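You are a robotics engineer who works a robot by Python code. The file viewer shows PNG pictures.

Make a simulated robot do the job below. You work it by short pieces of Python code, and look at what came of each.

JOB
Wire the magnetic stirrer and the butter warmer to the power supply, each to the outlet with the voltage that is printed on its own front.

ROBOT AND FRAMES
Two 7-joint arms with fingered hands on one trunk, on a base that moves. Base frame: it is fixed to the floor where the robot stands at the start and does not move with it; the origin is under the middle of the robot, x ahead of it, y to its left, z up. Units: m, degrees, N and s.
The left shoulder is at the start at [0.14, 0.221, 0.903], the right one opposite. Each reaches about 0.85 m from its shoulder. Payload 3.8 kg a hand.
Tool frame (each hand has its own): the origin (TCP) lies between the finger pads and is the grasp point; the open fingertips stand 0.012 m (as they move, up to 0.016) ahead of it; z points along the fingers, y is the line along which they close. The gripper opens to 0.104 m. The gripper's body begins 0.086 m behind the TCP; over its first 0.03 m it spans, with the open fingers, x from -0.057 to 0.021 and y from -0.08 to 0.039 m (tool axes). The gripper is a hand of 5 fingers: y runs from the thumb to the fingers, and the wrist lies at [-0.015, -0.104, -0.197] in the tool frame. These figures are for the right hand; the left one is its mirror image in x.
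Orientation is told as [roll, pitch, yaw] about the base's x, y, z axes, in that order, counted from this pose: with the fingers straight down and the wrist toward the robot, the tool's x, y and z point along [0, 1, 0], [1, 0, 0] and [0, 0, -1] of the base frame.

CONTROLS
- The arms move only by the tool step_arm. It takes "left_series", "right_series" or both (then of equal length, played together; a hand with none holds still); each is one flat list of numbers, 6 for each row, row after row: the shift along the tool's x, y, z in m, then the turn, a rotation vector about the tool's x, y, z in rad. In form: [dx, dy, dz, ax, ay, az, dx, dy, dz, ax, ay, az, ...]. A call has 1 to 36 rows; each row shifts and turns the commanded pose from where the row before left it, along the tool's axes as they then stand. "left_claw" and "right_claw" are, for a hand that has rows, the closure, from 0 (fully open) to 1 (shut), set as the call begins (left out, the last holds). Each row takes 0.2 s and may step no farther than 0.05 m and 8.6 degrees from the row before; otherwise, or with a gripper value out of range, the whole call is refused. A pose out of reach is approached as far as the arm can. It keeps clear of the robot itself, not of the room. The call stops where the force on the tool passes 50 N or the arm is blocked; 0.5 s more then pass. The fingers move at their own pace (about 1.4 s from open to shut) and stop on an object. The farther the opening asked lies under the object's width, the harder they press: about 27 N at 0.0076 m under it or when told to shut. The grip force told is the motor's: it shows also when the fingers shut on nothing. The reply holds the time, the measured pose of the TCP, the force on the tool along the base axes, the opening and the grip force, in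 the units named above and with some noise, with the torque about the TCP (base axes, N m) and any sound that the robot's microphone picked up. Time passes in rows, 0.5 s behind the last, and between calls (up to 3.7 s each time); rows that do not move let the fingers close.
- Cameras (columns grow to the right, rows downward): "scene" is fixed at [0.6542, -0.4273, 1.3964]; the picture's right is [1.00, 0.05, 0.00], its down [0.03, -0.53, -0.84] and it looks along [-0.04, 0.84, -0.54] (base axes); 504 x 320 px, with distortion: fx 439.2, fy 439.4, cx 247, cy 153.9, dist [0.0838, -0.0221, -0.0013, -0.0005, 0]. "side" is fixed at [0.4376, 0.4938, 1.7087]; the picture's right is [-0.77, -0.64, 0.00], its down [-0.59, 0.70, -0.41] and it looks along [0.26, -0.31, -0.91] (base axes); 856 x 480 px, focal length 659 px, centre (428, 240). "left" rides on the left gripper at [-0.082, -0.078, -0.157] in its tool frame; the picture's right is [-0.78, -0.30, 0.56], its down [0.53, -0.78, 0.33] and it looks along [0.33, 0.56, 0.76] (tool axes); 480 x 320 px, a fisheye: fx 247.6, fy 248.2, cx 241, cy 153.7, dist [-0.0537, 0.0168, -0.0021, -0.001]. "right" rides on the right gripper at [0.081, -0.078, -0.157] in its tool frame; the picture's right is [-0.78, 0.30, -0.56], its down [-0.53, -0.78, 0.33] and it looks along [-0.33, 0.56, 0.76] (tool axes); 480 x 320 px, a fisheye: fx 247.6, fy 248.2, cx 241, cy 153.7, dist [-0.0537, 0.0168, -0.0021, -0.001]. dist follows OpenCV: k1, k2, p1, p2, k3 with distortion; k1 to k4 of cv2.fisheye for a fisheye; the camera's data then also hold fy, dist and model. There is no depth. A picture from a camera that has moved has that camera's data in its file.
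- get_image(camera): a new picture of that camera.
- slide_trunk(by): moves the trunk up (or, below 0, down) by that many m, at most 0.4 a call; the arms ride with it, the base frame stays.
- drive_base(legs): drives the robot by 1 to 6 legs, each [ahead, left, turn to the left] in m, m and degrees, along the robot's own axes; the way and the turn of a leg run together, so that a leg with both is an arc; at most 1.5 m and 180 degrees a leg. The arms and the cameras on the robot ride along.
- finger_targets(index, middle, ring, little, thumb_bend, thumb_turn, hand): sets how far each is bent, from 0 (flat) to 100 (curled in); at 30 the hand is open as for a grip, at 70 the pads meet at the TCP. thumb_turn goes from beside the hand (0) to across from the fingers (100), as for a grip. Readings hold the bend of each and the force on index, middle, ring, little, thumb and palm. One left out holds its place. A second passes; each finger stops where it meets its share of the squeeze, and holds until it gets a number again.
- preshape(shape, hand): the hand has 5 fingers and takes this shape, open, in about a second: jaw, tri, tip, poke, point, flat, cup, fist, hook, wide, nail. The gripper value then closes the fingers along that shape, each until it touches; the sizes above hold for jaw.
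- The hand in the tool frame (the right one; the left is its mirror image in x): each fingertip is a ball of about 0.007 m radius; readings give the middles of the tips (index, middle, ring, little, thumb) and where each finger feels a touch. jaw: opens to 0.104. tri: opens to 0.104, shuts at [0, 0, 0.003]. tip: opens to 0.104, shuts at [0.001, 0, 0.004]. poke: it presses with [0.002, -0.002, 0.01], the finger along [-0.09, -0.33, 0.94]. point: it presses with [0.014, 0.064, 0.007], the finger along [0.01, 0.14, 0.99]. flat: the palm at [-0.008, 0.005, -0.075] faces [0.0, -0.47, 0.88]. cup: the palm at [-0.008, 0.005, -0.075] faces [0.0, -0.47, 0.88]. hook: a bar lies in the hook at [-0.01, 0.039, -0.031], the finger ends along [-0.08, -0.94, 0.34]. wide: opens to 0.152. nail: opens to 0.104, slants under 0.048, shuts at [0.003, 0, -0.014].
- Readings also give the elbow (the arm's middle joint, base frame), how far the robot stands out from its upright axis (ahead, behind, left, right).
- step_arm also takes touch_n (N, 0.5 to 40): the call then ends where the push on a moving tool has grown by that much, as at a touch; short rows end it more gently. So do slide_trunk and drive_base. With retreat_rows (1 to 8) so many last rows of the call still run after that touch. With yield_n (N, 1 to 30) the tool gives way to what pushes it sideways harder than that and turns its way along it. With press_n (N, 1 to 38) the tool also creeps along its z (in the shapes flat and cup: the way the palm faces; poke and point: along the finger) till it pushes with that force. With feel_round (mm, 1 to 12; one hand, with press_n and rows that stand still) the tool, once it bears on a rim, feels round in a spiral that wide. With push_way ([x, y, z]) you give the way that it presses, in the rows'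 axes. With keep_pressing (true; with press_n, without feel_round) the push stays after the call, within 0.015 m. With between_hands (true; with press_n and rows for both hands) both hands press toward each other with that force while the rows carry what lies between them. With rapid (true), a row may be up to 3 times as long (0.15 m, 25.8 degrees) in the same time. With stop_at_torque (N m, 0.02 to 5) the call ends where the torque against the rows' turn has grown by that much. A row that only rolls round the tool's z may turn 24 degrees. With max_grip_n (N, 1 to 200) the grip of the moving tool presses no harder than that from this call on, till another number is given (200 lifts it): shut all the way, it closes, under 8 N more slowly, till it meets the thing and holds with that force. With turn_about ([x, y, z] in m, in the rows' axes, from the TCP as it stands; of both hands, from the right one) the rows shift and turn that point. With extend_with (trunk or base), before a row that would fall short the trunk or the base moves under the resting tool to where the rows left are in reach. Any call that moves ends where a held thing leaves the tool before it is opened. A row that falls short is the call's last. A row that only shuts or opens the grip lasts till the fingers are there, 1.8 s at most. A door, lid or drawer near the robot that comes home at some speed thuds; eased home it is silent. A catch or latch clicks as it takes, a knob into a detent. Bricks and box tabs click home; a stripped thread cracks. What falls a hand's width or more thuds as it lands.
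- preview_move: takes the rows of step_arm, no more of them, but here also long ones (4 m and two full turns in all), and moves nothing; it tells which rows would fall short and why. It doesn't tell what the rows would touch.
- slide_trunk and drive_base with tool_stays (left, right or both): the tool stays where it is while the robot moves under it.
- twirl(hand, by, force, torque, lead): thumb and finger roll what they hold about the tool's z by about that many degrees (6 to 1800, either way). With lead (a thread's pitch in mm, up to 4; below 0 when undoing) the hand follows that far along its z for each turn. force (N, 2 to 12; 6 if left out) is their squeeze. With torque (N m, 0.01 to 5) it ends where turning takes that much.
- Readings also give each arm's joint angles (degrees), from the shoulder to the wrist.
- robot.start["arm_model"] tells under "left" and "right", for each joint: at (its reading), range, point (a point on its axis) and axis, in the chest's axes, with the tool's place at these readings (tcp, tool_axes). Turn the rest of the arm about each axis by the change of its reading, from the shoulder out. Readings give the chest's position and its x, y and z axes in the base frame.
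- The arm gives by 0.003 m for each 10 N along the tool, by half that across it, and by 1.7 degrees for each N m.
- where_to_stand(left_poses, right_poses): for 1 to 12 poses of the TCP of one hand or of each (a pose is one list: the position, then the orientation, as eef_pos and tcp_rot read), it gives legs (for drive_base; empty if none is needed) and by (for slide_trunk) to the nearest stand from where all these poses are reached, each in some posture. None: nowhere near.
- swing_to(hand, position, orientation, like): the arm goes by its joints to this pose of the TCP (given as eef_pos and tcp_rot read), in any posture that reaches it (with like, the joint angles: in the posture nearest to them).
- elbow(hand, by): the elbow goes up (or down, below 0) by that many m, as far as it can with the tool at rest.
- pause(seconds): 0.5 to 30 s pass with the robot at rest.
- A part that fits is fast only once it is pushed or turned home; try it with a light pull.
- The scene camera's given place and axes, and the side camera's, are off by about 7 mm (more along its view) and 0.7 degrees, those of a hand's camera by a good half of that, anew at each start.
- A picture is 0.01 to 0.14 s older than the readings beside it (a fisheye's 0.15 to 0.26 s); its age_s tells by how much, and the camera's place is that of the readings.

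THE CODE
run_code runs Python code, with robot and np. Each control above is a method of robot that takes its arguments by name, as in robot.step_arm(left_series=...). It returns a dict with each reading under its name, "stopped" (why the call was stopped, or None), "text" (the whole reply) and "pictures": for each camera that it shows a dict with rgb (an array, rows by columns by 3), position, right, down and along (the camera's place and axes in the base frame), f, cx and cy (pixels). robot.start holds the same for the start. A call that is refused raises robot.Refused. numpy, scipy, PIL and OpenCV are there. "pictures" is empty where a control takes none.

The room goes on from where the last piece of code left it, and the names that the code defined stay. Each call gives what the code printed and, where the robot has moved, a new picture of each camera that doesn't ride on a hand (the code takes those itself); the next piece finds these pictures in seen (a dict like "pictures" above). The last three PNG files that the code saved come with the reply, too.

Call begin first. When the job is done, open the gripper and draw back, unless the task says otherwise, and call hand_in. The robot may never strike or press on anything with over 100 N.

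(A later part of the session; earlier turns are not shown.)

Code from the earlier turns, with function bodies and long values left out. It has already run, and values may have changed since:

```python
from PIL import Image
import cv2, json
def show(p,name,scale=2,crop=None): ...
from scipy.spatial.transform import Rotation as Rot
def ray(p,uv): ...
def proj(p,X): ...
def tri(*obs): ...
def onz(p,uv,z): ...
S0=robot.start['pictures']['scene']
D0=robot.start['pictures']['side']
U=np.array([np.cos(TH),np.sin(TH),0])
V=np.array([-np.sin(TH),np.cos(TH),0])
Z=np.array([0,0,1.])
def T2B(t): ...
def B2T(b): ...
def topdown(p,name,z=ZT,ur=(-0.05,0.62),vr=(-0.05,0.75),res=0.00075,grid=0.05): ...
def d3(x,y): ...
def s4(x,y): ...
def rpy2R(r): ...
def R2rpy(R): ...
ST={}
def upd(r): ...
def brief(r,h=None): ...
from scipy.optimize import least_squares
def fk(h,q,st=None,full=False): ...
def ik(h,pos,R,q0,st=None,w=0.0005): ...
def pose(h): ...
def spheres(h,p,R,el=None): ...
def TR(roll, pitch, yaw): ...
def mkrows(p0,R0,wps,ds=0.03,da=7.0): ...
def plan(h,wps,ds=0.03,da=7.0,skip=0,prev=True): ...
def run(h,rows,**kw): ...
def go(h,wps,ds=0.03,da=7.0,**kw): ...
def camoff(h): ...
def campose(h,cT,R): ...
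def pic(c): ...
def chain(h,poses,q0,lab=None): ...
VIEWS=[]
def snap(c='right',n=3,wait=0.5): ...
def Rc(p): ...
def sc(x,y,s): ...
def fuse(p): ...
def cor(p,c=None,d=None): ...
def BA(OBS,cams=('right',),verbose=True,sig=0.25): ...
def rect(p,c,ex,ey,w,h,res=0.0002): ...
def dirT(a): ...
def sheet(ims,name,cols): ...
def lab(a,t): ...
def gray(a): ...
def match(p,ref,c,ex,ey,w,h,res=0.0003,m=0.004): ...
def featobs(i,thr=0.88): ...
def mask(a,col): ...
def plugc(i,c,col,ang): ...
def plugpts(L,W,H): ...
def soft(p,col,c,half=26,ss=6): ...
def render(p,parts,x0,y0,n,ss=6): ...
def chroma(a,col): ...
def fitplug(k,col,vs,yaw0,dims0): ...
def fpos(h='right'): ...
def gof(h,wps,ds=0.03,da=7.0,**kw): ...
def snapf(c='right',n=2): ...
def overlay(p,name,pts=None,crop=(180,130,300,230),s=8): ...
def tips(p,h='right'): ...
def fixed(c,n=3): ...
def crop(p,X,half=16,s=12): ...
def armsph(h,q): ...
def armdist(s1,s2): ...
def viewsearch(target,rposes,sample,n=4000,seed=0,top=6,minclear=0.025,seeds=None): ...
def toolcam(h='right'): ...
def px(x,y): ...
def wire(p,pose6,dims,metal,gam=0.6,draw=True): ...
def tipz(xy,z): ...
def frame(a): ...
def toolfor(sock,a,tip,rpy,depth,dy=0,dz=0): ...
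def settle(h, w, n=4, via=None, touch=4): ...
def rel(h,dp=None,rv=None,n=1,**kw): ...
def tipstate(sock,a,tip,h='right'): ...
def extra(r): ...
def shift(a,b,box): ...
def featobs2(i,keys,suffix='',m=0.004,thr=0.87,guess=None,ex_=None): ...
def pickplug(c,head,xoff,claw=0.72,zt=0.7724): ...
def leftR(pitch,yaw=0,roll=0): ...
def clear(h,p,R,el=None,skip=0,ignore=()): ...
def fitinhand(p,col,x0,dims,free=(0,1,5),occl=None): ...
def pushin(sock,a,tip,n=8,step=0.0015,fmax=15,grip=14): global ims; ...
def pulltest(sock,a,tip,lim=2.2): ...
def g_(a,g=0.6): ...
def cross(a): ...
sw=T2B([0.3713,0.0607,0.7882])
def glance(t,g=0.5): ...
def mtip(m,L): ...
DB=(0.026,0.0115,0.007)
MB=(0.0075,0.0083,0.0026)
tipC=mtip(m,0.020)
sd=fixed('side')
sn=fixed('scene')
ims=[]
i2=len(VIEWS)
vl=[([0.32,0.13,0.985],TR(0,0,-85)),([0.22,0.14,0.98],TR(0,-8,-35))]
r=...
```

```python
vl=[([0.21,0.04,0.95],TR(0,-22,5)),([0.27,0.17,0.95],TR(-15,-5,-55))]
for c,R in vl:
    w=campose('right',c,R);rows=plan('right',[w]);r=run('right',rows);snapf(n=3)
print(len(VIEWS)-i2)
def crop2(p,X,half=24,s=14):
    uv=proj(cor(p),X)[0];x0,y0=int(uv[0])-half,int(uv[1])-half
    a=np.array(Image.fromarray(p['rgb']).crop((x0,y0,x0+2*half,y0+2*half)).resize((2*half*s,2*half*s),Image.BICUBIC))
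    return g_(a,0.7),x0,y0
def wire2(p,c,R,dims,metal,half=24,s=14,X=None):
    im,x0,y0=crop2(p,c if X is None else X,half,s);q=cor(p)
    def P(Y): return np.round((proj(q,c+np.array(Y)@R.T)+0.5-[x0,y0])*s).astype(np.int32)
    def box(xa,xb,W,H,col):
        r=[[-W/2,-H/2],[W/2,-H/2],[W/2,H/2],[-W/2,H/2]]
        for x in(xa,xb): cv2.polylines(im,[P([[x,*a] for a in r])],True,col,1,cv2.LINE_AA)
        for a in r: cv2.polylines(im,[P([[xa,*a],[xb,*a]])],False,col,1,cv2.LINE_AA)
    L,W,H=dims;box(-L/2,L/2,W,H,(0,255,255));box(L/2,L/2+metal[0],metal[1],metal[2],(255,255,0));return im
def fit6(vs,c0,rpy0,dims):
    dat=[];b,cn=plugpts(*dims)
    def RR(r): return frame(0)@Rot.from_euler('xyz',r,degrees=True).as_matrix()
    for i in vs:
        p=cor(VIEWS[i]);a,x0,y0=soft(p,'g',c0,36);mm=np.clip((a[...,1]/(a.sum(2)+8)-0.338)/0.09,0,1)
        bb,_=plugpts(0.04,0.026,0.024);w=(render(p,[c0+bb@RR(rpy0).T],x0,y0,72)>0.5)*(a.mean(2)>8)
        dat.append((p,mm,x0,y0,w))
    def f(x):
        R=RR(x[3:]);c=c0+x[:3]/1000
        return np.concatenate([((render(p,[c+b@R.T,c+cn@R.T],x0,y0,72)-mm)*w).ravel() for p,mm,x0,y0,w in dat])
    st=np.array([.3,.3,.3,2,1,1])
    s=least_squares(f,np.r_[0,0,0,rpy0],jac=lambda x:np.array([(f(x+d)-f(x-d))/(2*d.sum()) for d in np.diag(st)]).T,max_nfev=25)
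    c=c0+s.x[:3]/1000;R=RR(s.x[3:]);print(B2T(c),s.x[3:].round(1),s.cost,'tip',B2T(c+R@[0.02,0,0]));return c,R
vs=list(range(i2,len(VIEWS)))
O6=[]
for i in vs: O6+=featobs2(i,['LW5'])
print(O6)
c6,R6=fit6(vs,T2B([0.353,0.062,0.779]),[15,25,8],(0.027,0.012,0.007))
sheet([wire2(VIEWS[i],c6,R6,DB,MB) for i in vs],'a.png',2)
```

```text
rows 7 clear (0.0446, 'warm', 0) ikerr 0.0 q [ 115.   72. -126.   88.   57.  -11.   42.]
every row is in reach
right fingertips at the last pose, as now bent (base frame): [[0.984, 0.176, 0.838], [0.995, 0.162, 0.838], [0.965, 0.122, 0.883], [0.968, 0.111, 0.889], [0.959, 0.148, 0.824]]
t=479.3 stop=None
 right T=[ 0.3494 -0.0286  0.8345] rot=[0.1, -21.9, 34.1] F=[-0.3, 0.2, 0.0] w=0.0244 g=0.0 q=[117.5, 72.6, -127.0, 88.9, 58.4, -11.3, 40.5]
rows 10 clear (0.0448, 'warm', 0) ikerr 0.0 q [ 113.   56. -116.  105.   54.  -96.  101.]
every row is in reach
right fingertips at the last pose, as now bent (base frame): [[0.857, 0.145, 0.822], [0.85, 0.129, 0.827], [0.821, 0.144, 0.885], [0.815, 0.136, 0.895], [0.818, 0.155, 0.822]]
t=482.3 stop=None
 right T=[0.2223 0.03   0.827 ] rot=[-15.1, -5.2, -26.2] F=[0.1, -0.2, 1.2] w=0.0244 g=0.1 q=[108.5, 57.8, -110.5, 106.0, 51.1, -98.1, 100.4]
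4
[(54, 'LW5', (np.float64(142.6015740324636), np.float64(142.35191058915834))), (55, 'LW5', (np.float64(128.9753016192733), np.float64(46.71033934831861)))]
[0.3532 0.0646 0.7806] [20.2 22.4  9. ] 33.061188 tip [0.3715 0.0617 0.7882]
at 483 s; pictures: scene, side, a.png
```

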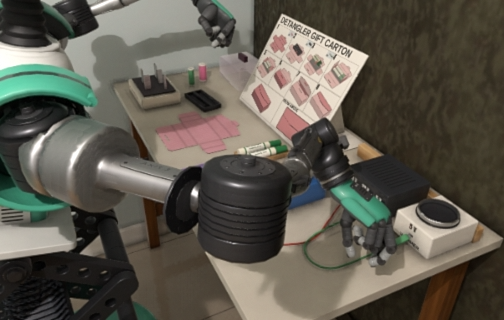

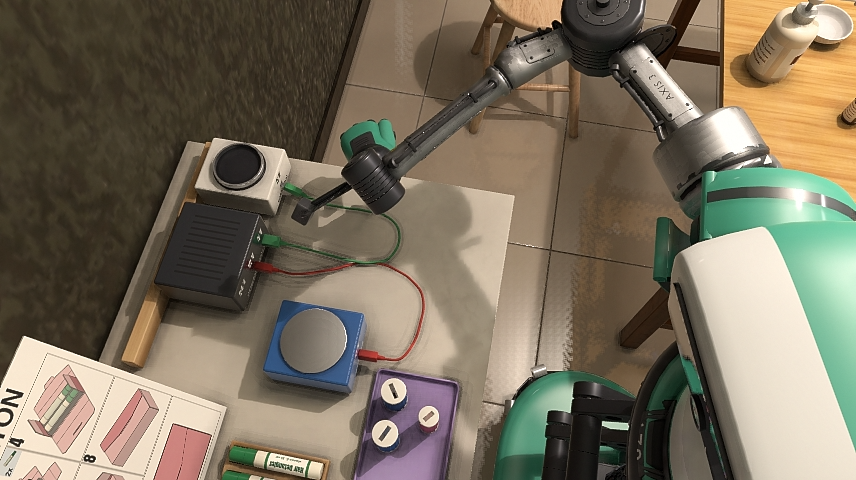

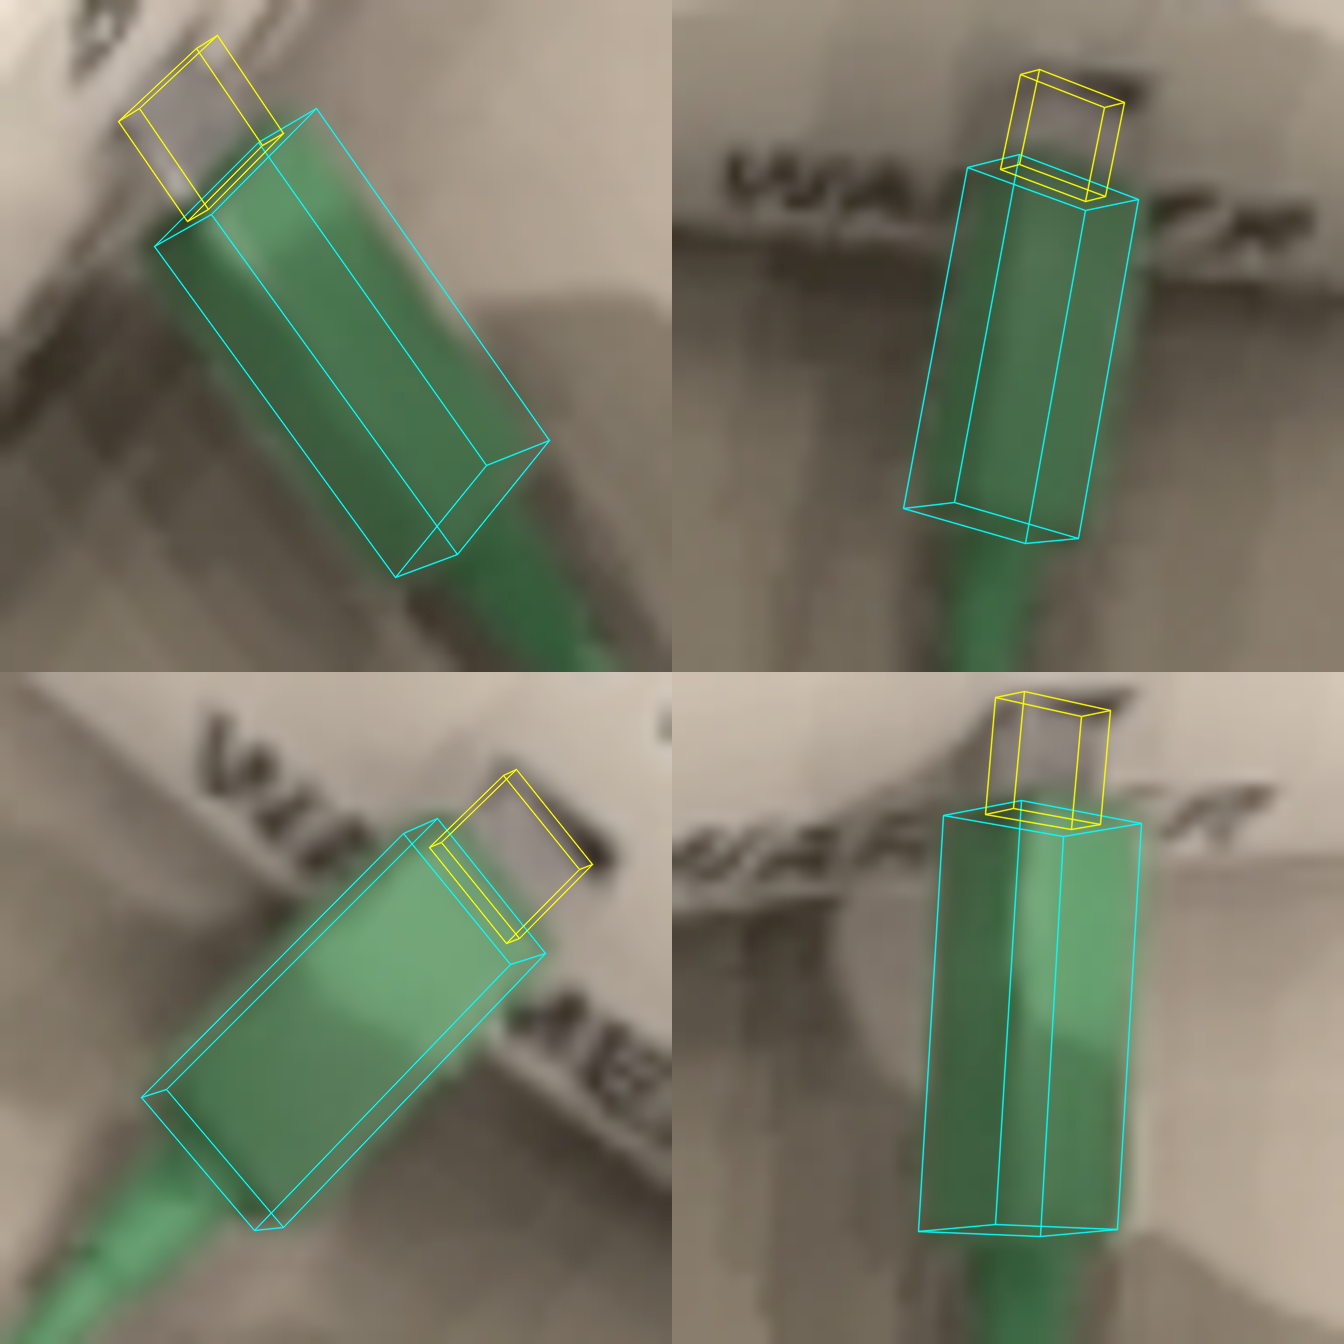

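```python
m=[0.0025,-0.0003,0.0042,1,-4,0]
Rh=R6@Rot.from_euler('xyz',m[3:],degrees=True).as_matrix().T;ph=c6-Rh@np.array(m[:3])
print(B2T(ph),R2rpy(Rh),[B2T(ph+Rh@np.array(a)) for a in([0.009,0.019,0.004],[-0.009,0.019,0.004],[0,-0.02,0.003],[-0.009,0.035,-0.005],[-0.04,0.0,-0.05])])
rows=plan('right',[(ph-Rh[:,2]*0.06,Rh),(ph-Rh[:,2]*0.025,Rh),(ph,Rh)],skip=1)
r=gof('right',[(ph-Rh[:,2]*0.06,Rh),(ph-Rh[:,2]*0.025,Rh)],ds=0.015,da=5)
est=settle('right',(ph,Rh),5,-Rh[:,2]*0.02,touch=2.5)
p=snapf(n=3);print(p['Rf'].T@(c6-p['tcpf']),ST['right_finger forces'],ST['right_mean force'])
sheet([wire(p,m,DB,MB)],'a.png',1);show(p,'b.png',2)
```

```text
[0.349  0.0637 0.7829] [ 27.5746  17.6885 -62.4694] [array([0.3584, 0.0451, 0.7777]), array([0.3425, 0.0481, 0.7698]), array([0.3509, 0.0835, 0.7865]), array([0.3379, 0.0305, 0.7725]), array([0.2903, 0.0573, 0.8075])]
rows 12 clear (0.0207, 'table', 3) ikerr 0.0 q [  96.   52. -100.   86.   55.  -72.  148.]
every row is in reach
right fingertips at the last pose, as now bent (base frame): [[0.947, 0.226, 0.777], [0.932, 0.22, 0.769], [0.89, 0.212, 0.82], [0.878, 0.206, 0.821], [0.922, 0.256, 0.786]]
t=486.9 stop=None
 right T=[0.3371 0.0556 0.8026] rot=[27.3, 17.5, -62.5] F=[0.5, 0.1, 0.0] w=0.0244 g=0.1 q=[96.9, 55.2, -98.5, 90.2, 55.3, -74.6, 147.1]
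errs mm [[0.0, 0.0, 0.0], [-0.9, -0.1, -0.4], [0.1, -0.5, 0.8], [-0.2, 0.4, -0.2], [0.1, -0.6, -0.9], [0.0, -0.7, -0.7]] est-target [ 0.03 -0.08 -0.09] rot err [-0.33  0.32  0.1 ]
[ 0.0024 -0.0011  0.0038] [0.0, 0.1, 0.1, 0.0, 0.0, 0.0] [0.39, -0.03, 0.21]
at 494 s; pictures: scene, side, a.png, b.png
```

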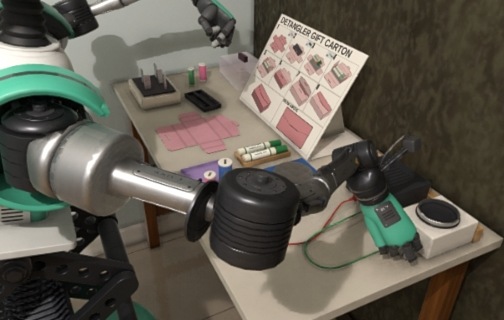

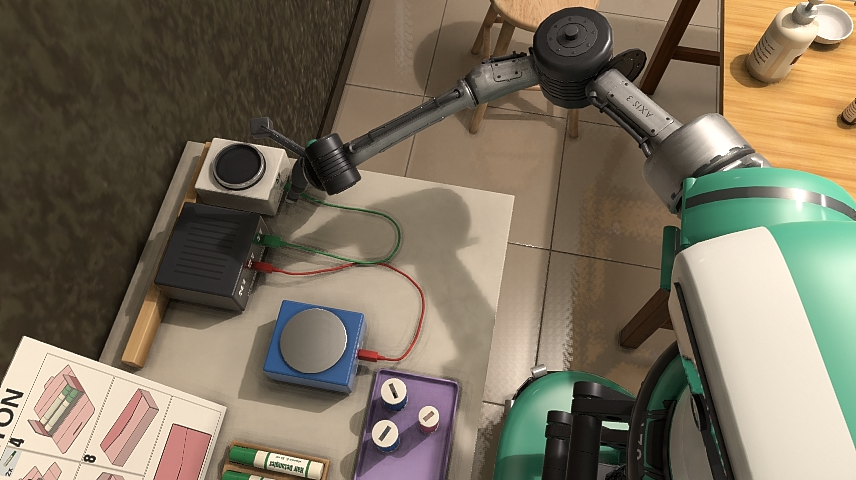

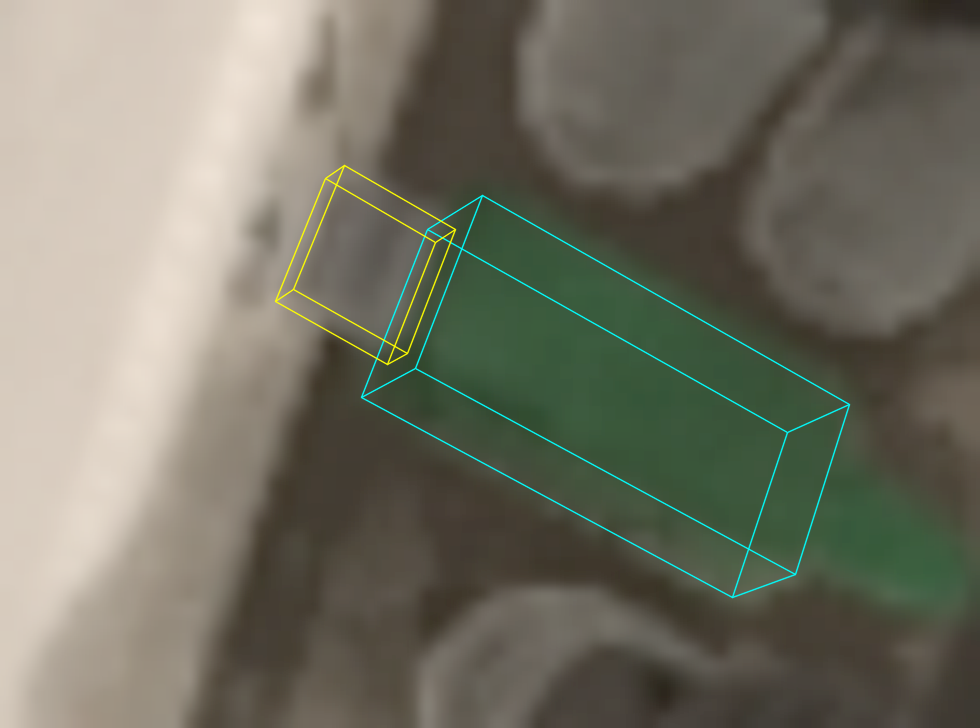

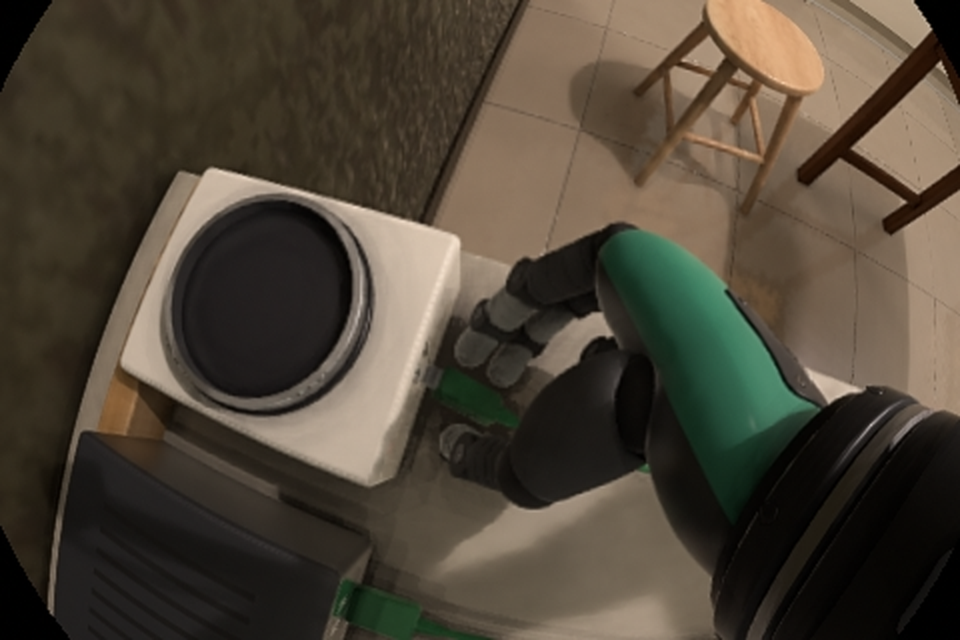

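```python
r=run('right',[[-0.0006,0,0,0,0,0]])
m=[0.003,-0.0003,0.0042,1,-4,0]
ims=[];upd(robot.pause(seconds=0.5));glance('open')
r=run('right',[[0]*6]*7,right_claw=1.0,max_grip_n=4);glance('4')
r=run('right',[[0]*6]*4,right_claw=1.0,max_grip_n=9);glance('9')
ok=min(ST['right_finger forces'][0],ST['right_finger forces'][1])>1.5
if ok:
    r=rel('right',-U*0.008+Z*0.001,n=6);extra(r);upd(robot.pause(seconds=0.5));glance('back')
sheet(ims,'a.png',2)
```

```text
t=494.4 stop=None
 right T=[0.3482 0.0633 0.7822] rot=[27.2, 17.5, -62.5] F=[0.0, -0.6, 0.3] w=0.0244 g=0.1 q=[94.6, 51.6, -98.5, 85.9, 54.4, -72.7, 147.8]
open 0.1 [0.0, 0.0, 0.0, 0.0, 0.1, 0.0] [[0.0078, 0.0031, 0.0061], None, None, None, None] [[0.0096, 0.0185, 0.0046], [-0.009, 0.02, 0.0041]] [0.0005, -0.0203, 0.0027] [-0.2, 0.0, 0.1]
t=497.1 stop=None
 right T=[0.348  0.0631 0.782 ] rot=[27.1, 17.6, -62.6] F=[-0.6, -1.1, -0.1] w=0.0059 g=3.9 q=[94.6, 51.6, -98.5, 85.9, 54.4, -72.7, 147.8]
4 3.9 [3.1, 2.4, 0.0, 0.0, 4.6, 0.0] [[0.0084, 0.0057, 0.0034], [-0.0081, 0.0051, 0.0043], None, None, [0.0, -0.0067, 0.004]] [[0.0091, 0.0111, 0.0036], [-0.0095, 0.0108, 0.0041]] [0.0003, -0.013, 0.0045] [-0.6, -1.1, -0.1]
t=498.0 stop=None
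 right T=[0.3481 0.0633 0.7822] rot=[27.2, 17.6, -62.5] F=[0.0, 0.5, -0.1] w=0.0056 g=9.2 q=[94.6, 51.6, -98.5, 85.9, 54.4, -72.7, 147.8]
9 9.2 [5.5, 4.5, 0.1, 0.1, 9.7, 0.1] [[0.0098, 0.0057, 0.0041], [-0.0095, 0.0066, 0.0034], None, None, [-0.0001, -0.0067, 0.0039]] [[0.0095, 0.0109, 0.0053], [-0.0095, 0.0108, 0.0041]] [-0.0004, -0.0125, 0.0028] [0.0, 0.5, -0.1]
None | right joints allow a turn about the tool's z of: [60.0, -100.0]
back 9.5 [5.1, 4.5, 0.1, 0.0, 9.4, 0.0] [[0.0086, 0.0062, 0.0035], [-0.0094, 0.0065, 0.0034], None, None, [-0.0002, -0.007, 0.0038]] [[0.0098, 0.0113, 0.0046], [-0.0095, 0.0108, 0.0041]] [-0.0003, -0.0132, 0.003] [0.6, 0.1, 0.0]
at 500 s; pictures: scene, side, a.png
```

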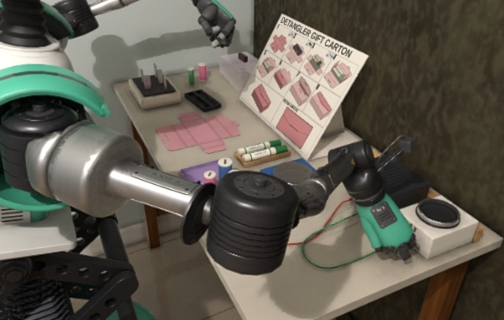

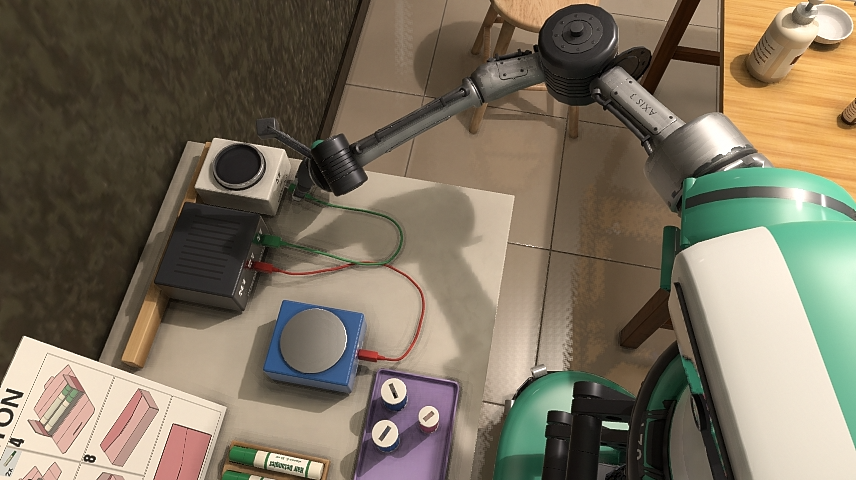

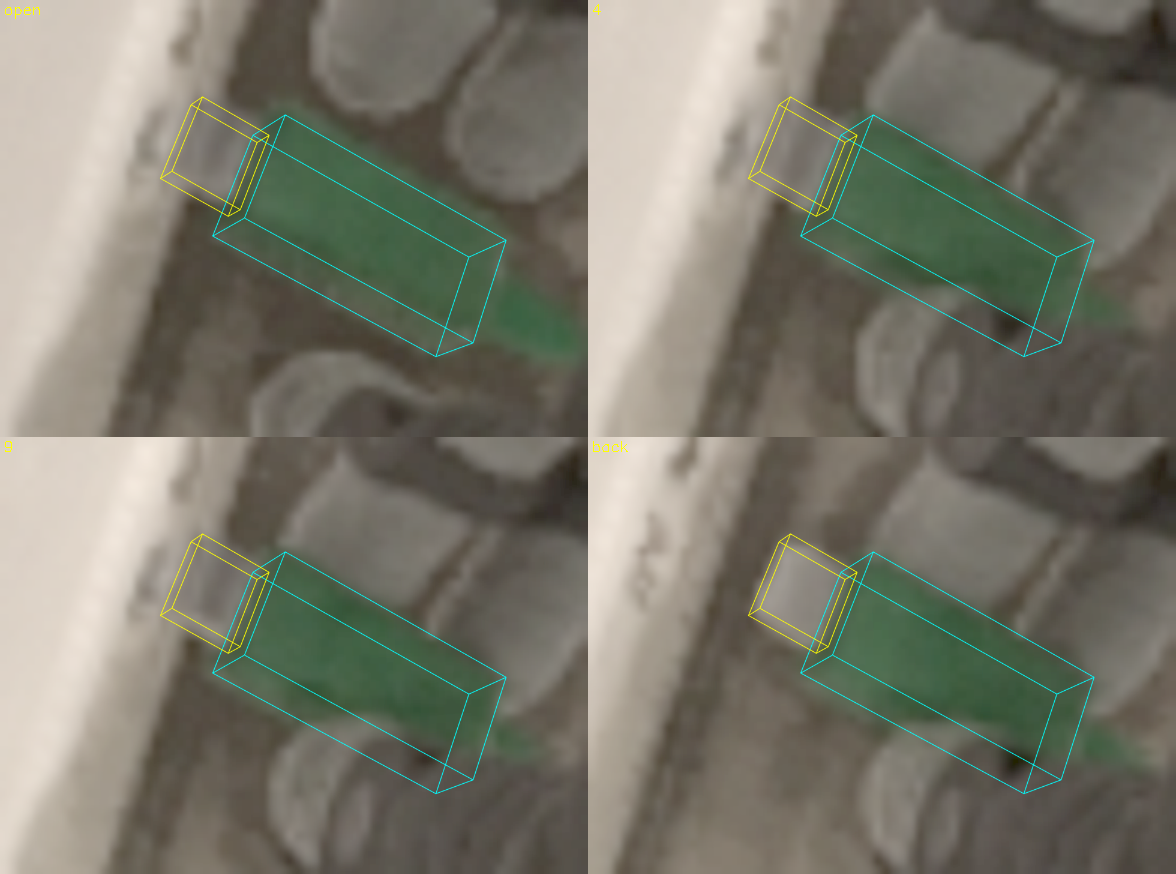

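```python
m=[0.003,-0.0003,0.0042,1,-4,-0.5];tipC=mtip(m,0.020);print(tipC)
sw2=sw+U*0.0003+Z*0.0003
w=toolfor(sw2,0,tipC,m[3:],-0.005)
r=gof('right',[(w[0]-U*0.022+Z*0.002,w[1])],ds=0.003,da=2.5,touch_n=4)
r=run('right',[[0]*6]*4,right_claw=1.0,max_grip_n=11)
ims=[];glance('level')
est=settle('right',w,6,-U*0.018)
tipstate(sw2,0,tipC)
glance('pre')
r=rel('right',U*0.009,n=15,touch_n=3.5);extra(r)
tipstate(sw2,0,tipC);glance('touch');sheet(ims,'a.png',3)
```

```text
[ 0.023  -0.0005  0.0056]
t=503.3 stop=None
 right T=[0.3215 0.0608 0.7939] rot=[4.6, -0.9, -61.5] F=[-0.6, -0.1, -0.5] w=0.0069 g=9.4 q=[99.0, 38.1, -103.1, 73.4, 59.3, -95.1, 129.5]
t=504.2 stop=None
 right T=[0.3213 0.0607 0.7936] rot=[4.6, -0.9, -61.5] F=[-0.3, -0.3, -0.4] w=0.0067 g=10.7 q=[99.0, 38.1, -103.1, 73.5, 59.3, -95.1, 129.6]
level 10.7 [5.4, 6.2, 0.0, 0.1, 11.4, 0.1] [[0.0086, 0.0047, 0.0032], [-0.0088, 0.006, 0.0047], None, None, [-0.001, -0.0071, 0.0025]] [[0.0091, 0.01, 0.0042], [-0.0095, 0.0108, 0.0041]] [-0.0014, -0.0115, 0.0029] [-0.3, -0.3, -0.4]
errs mm [[0.0, 0.0, 0.0], [-0.0, 0.5, 0.4], [-0.7, -0.1, -0.2], [-0.4, 0.3, 0.4], [-0.9, -1.2, 0.7], [-0.9, 0.3, -1.0], [0.2, 0.4, -0.6]] est-target [ 0.1   0.07 -0.09] rot err [ 0.22 -0.06  0.03]
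tip(depth,right,down) mm [-4.2 -0.3  0.5] F [0.2 0.1 0.2] fing [6.2, 4.9, 0.1, 0.0, 11.1, 0.0] [[0.009, 0.0059, 0.0041], [-0.0086, 0.0059, 0.0028], None, None, [-0.0006, -0.0065, 0.0036]]
pre 11.1 [6.2, 4.9, 0.1, 0.0, 11.1, 0.0] [[0.009, 0.0059, 0.0041], [-0.0086, 0.0059, 0.0028], None, None, [-0.0006, -0.0065, 0.0036]] [[0.0095, 0.0113, 0.0042], [-0.0086, 0.0115, 0.0039]] [-0.0009, -0.0116, 0.0036] [-0.4, 0.7, -0.1]
stopped in row 15 (right hand): the force on the tool changed by as much as was asked; the commanded pose now lies on the row's line, as far along as the tool got | right joints allow a turn about the tool's z of: [30.0, -100.0] / stopped in row 15 (right hand): the force on the tool changed by as much as was asked; the commanded pose now lies on the row's line, as far along as the tool got
tip(depth,right,down) mm [ 1.5  0.4 -0.2] F [-3.1 -0.   0.1] fing [5.9, 5.4, 0.1, 0.0, 11.2, 0.1] [[0.0099, 0.005, 0.0042], [-0.0099, 0.0058, 0.0044], None, None, [-0.0012, -0.0077, 0.0042]]
touch 11.2 [5.9, 5.4, 0.1, 0.0, 11.2, 0.1] [[0.0099, 0.005, 0.0042], [-0.0099, 0.0058, 0.0044], None, None, [-0.0012, -0.0077, 0.0042]] [[0.009, 0.0096, 0.0038], [-0.0086, 0.0115, 0.0039]] [-0.0012, -0.0119, 0.0027] [-3.0, -2.5, -1.4]
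at 517 s; pictures: scene, side, a.png
```

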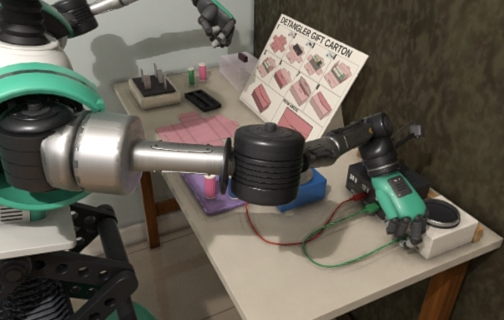

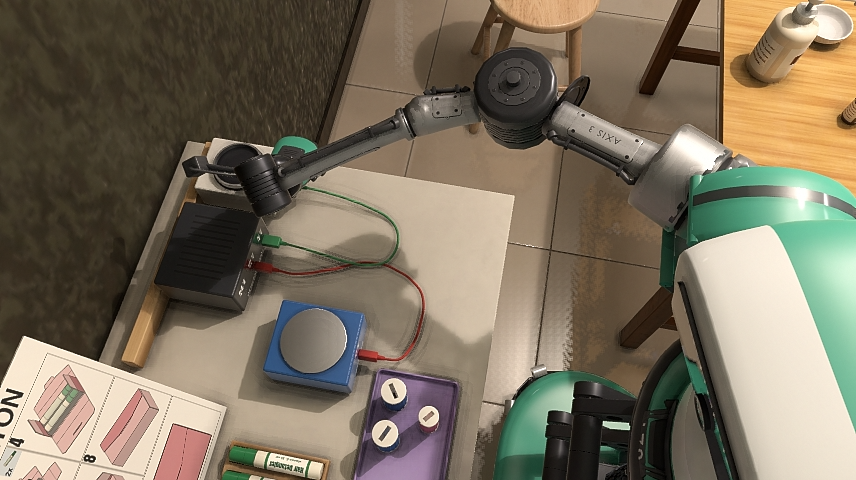

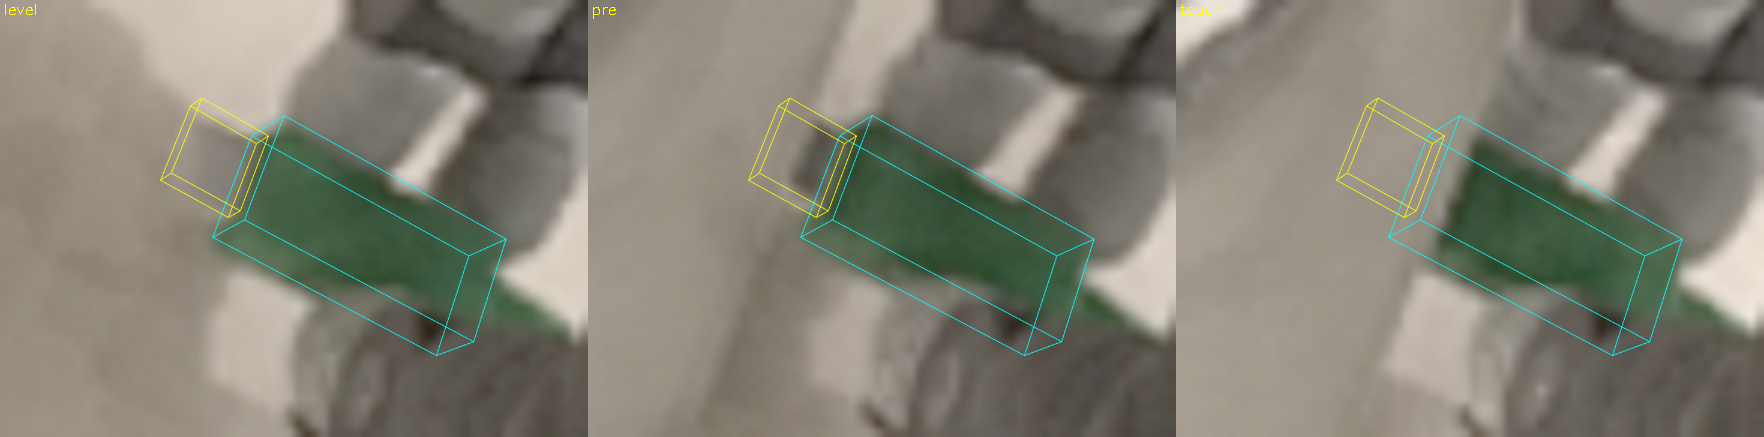

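```python
pushin(sw2,0,tipC,n=8,grip=13,fmax=13);print(ST['right_torque'])
sd=fixed('side');sn=fixed('scene');print('warm',shift(S0,sn,(440,200,485,245)))
```

```text
None [] tip(depth,right,down) mm [ 1.9  0.3 -0.1] F [-5.9  0.4  1. ] fing [7.1, 6.5, 0.1, 0.1, 13.1, 0.0] [[0.0084, 0.0055, 0.0039], [-0.0087, 0.0065, 0.0049], None, None, [-0.0005, -0.0067, 0.0041]]
   left [0.2, -0.14, 0.08]
None [] tip(depth,right,down) mm [ 1.9  0.3 -0.1] F [-7.   0.2  1.2] fing [7.1, 6.8, 0.1, 0.0, 13.5, 0.0] [[0.0094, 0.0051, 0.0044], [-0.0093, 0.0058, 0.0037], None, None, [-0.0011, -0.0066, 0.0031]]
   left [-0.08, 0.56, 0.15]
None [] tip(depth,right,down) mm [ 3.3  0.2 -0.3] F [-7.7 -0.1  0.9] fing [6.6, 6.5, 0.0, 0.1, 13.2, 0.0] [[0.009, 0.0051, 0.0037], [-0.0094, 0.006, 0.0039], None, None, [-0.0013, -0.0073, 0.0027]]
   left [-0.05, -0.29, 0.11]
None [] tip(depth,right,down) mm [3.9 1.1 0. ] F [-9.   0.5  0.7] fing [6.9, 6.6, 0.1, 0.0, 13.0, 0.0] [[0.0088, 0.0059, 0.0036], [-0.0081, 0.006, 0.0043], None, None, [-0.0009, -0.0066, 0.0026]]
   left [-0.04, 0.32, 0.05]
None ['heard: snap'] tip(depth,right,down) mm [7.2 0.2 0.2] F [-8.3 -0.2  0.3] fing [8.1, 5.9, 0.1, 0.1, 13.2, 0.1] [[0.0091, 0.0059, 0.004], [-0.0099, 0.0051, 0.0044], None, None, [0.0003, -0.0069, 0.0038]]
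   left [-0.37, 0.1, -0.44]
[-0.02, 0.03, 0.02]
warm (array([ 0.1 , -0.06], dtype=float32), 0.998)
at 524 s; pictures: scene, side, a.png
```

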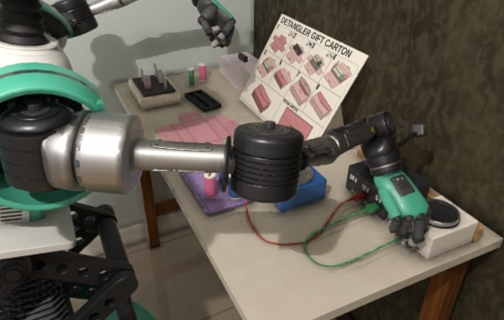

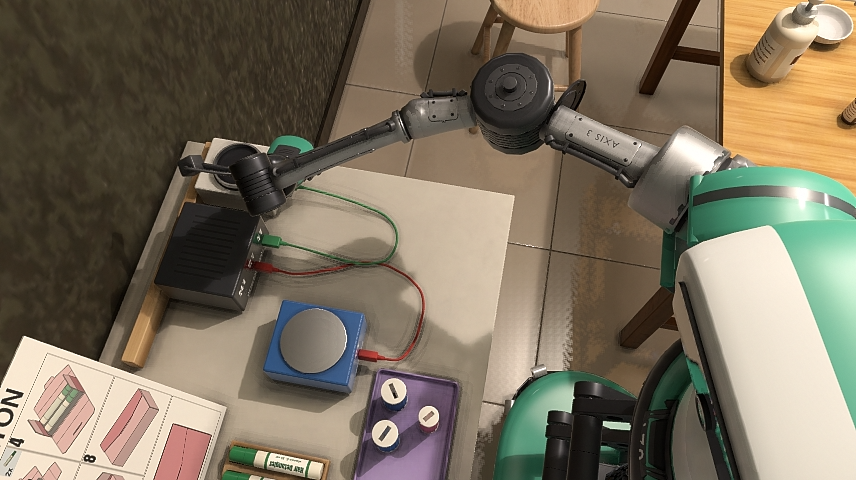

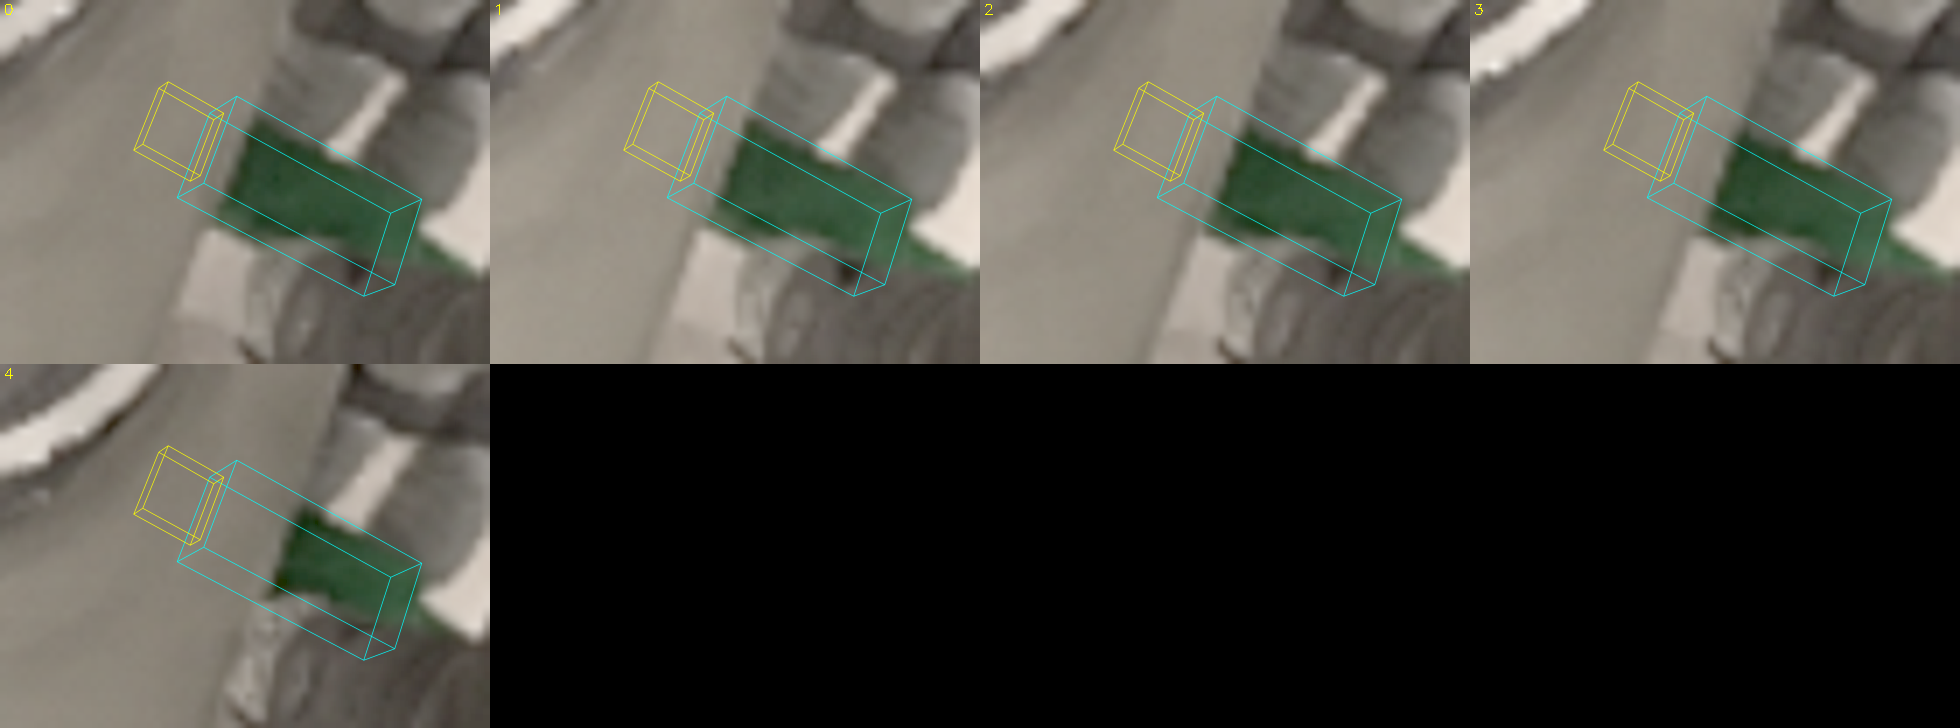

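```python
pushin(sw2,0,tipC,n=1,grip=13,fmax=10)
pulltest(sw2,0,tipC,lim=1.8)
r=rel('right',U*0.001,n=2)
r=run('right',[[0]*6]*5,right_claw=0.76);print(r['right_finger forces'],r['right_fingertips'])
r=rel('right',-U*0.004,n=3,touch_n=3);extra(r)
r=rel('right',Z*0.06-U*0.004,n=12,touch_n=3);extra(r)
i3=len(VIEWS)
vl=[([0.33,0.14,1.0],TR(0,0,-85)),([0.22,0.14,0.99],TR(0,-8,-35)),([0.09,0.24,1.03],TR(0,-10,-15))]
for c,R in vl:
    w=campose('right',c,R);rows=plan('right',[w],prev=False);r=run('right',rows);snapf(n=3)
show(VIEWS[-1],'c.png',3)
sheet([g_(rect(cor(VIEWS[i3]),T2B([0.36,0.06,0.791]),-V,-U,0.07,0.07,0.00012),0.8),g_(rect(cor(VIEWS[i3+1]),T2B([0.36,0.06,0.791]),-V,-U,0.07,0.07,0.00012),0.8),g_(rect(cor(VIEWS[i3+1]),T2B([0.36,0.183,0.791]),-V,-U,0.07,0.07,0.00012),0.8),g_(rect(cor(VIEWS[i3+2]),T2B([0.176,0.306,0.791]),-V,-U,0.07,0.07,0.00012),0.8)],'b.png',2)
```

```text
None [] tip(depth,right,down) mm [ 7.6  0.5 -0.2] F [-10.2  -0.9   1.4] fing [8.5, 6.5, 0.1, 0.1, 13.9, 0.0] [[0.0092, 0.0058, 0.004], [-0.0101, 0.0054, 0.0033], None, None, [0.0008, -0.0073, 0.004]]
   left [-0.49, -0.11, -0.19]
[]tip(depth,right,down) mm [ 6.6  0.1 -1.1] F [-4.4  0.3  1.9] fing [7.3, 6.2, 0.0, 0.1, 13.7, 0.0] [[0.0094, 0.0054, 0.0036], [-0.0104, 0.0061, 0.0042], None, None, [-0.0004, -0.0072, 0.0038]]
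   left [0.07, 0.25, -0.21]
[]tip(depth,right,down) mm [ 6.5  0.1 -1.2] F [-2.4  0.2  1.4] fing [7.2, 6.4, 0.0, 0.0, 13.8, 0.0] [[0.0095, 0.0059, 0.0039], [-0.0096, 0.0061, 0.0042], None, None, [0.0005, -0.0072, 0.0038]]
   left [-0.03, -0.35, -0.02]
[]tip(depth,right,down) mm [ 5.8  0.6 -0.1] F [-0.8 -1.3  0.4] fing [6.3, 5.9, 0.0, 0.0, 13.8, 0.0] [[0.0096, 0.0051, 0.0043], [-0.0096, 0.0058, 0.0045], None, None, [-0.0004, -0.0076, 0.0027]]
   left [0.41, 0.15, 0.05]
[]tip(depth,right,down) mm [ 5.6  0.4 -0.3] F [ 1.7 -0.4  0.8] fing [7.1, 6.1, 0.1, 0.0, 13.6, 0.0] [[0.0093, 0.0055, 0.0044], [-0.0096, 0.0057, 0.0039], None, None, [0.0004, -0.0068, 0.0039]]
   left [0.15, -0.12, 0.2]
[]tip(depth,right,down) mm [ 5.9 -0.2  0. ] F [ 4.8 -0.2  1.1] fing [7.1, 6.2, 0.0, 0.0, 13.4, 0.0] [[0.0092, 0.0067, 0.0036], [-0.0102, 0.0065, 0.0041], None, None, [-0.0006, -0.0067, 0.0028]]
   left [0.16, -0.01, -0.04]
t=533.7 stop=None
 right T=[0.3532 0.0608 0.7922] rot=[4.1, -0.8, -61.6] F=[-0.2, -0.4, 0.0] w=0.0248 g=0.1 q=[97.9, 31.0, -102.8, 59.7, 60.2, -91.9, 123.6]
[0.0, 0.0, 0.0, 0.1, 0.0, 0.0] [[0.0081, 0.0203, 0.0044], [-0.0091, 0.0196, 0.0048], [-0.025, -0.0075, -0.0557], [-0.0356, -0.0086, -0.0628], [0.0002, -0.0211, 0.0036]]
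None | right joints allow a turn about the tool's z of: [30.0, -100.0]
None | right joints allow a turn about the tool's z of: [40.0, -180.0]
rows 4 clear (0.0452, 'warm', 0) ikerr 0.0 q [ 105.   50. -103.   93.   62. -102.  127.]
t=538.9 stop=None
 right T=[0.2558 0.0553 0.8444] rot=[0.1, -0.1, -56.1] F=[-0.3, 0.0, 0.4] w=0.0248 g=0.1 q=[105.8, 50.9, -103.2, 94.2, 62.2, -102.4, 126.7]
rows 8 clear (0.0813, 'table', 0) ikerr 0.0 q [ 110.   74. -110.  113.   41.  -70.   88.]
t=541.4 stop=None
 right T=[0.2535 0.017  0.8476] rot=[-0.2, -7.8, -6.0] F=[-0.1, -0.4, -0.2] w=0.0248 g=0.1 q=[107.4, 73.9, -107.6, 113.7, 40.7, -70.9, 87.1]
rows 6 clear (0.0924, 'table', 0) ikerr 0.0 q [ 111.   80. -106.  140.   39.  -75.   84.]
t=543.7 stop=None
 right T=[0.1713 0.1352 0.8886] rot=[-0.3, -9.8, 14.5] F=[-0.2, 0.1, -0.2] w=0.0248 g=0.0 q=[107.8, 80.0, -103.0, 139.7, 38.7, -74.6, 82.4]
at 544 s; pictures: scene, side, a.png, c.png, b.png
```

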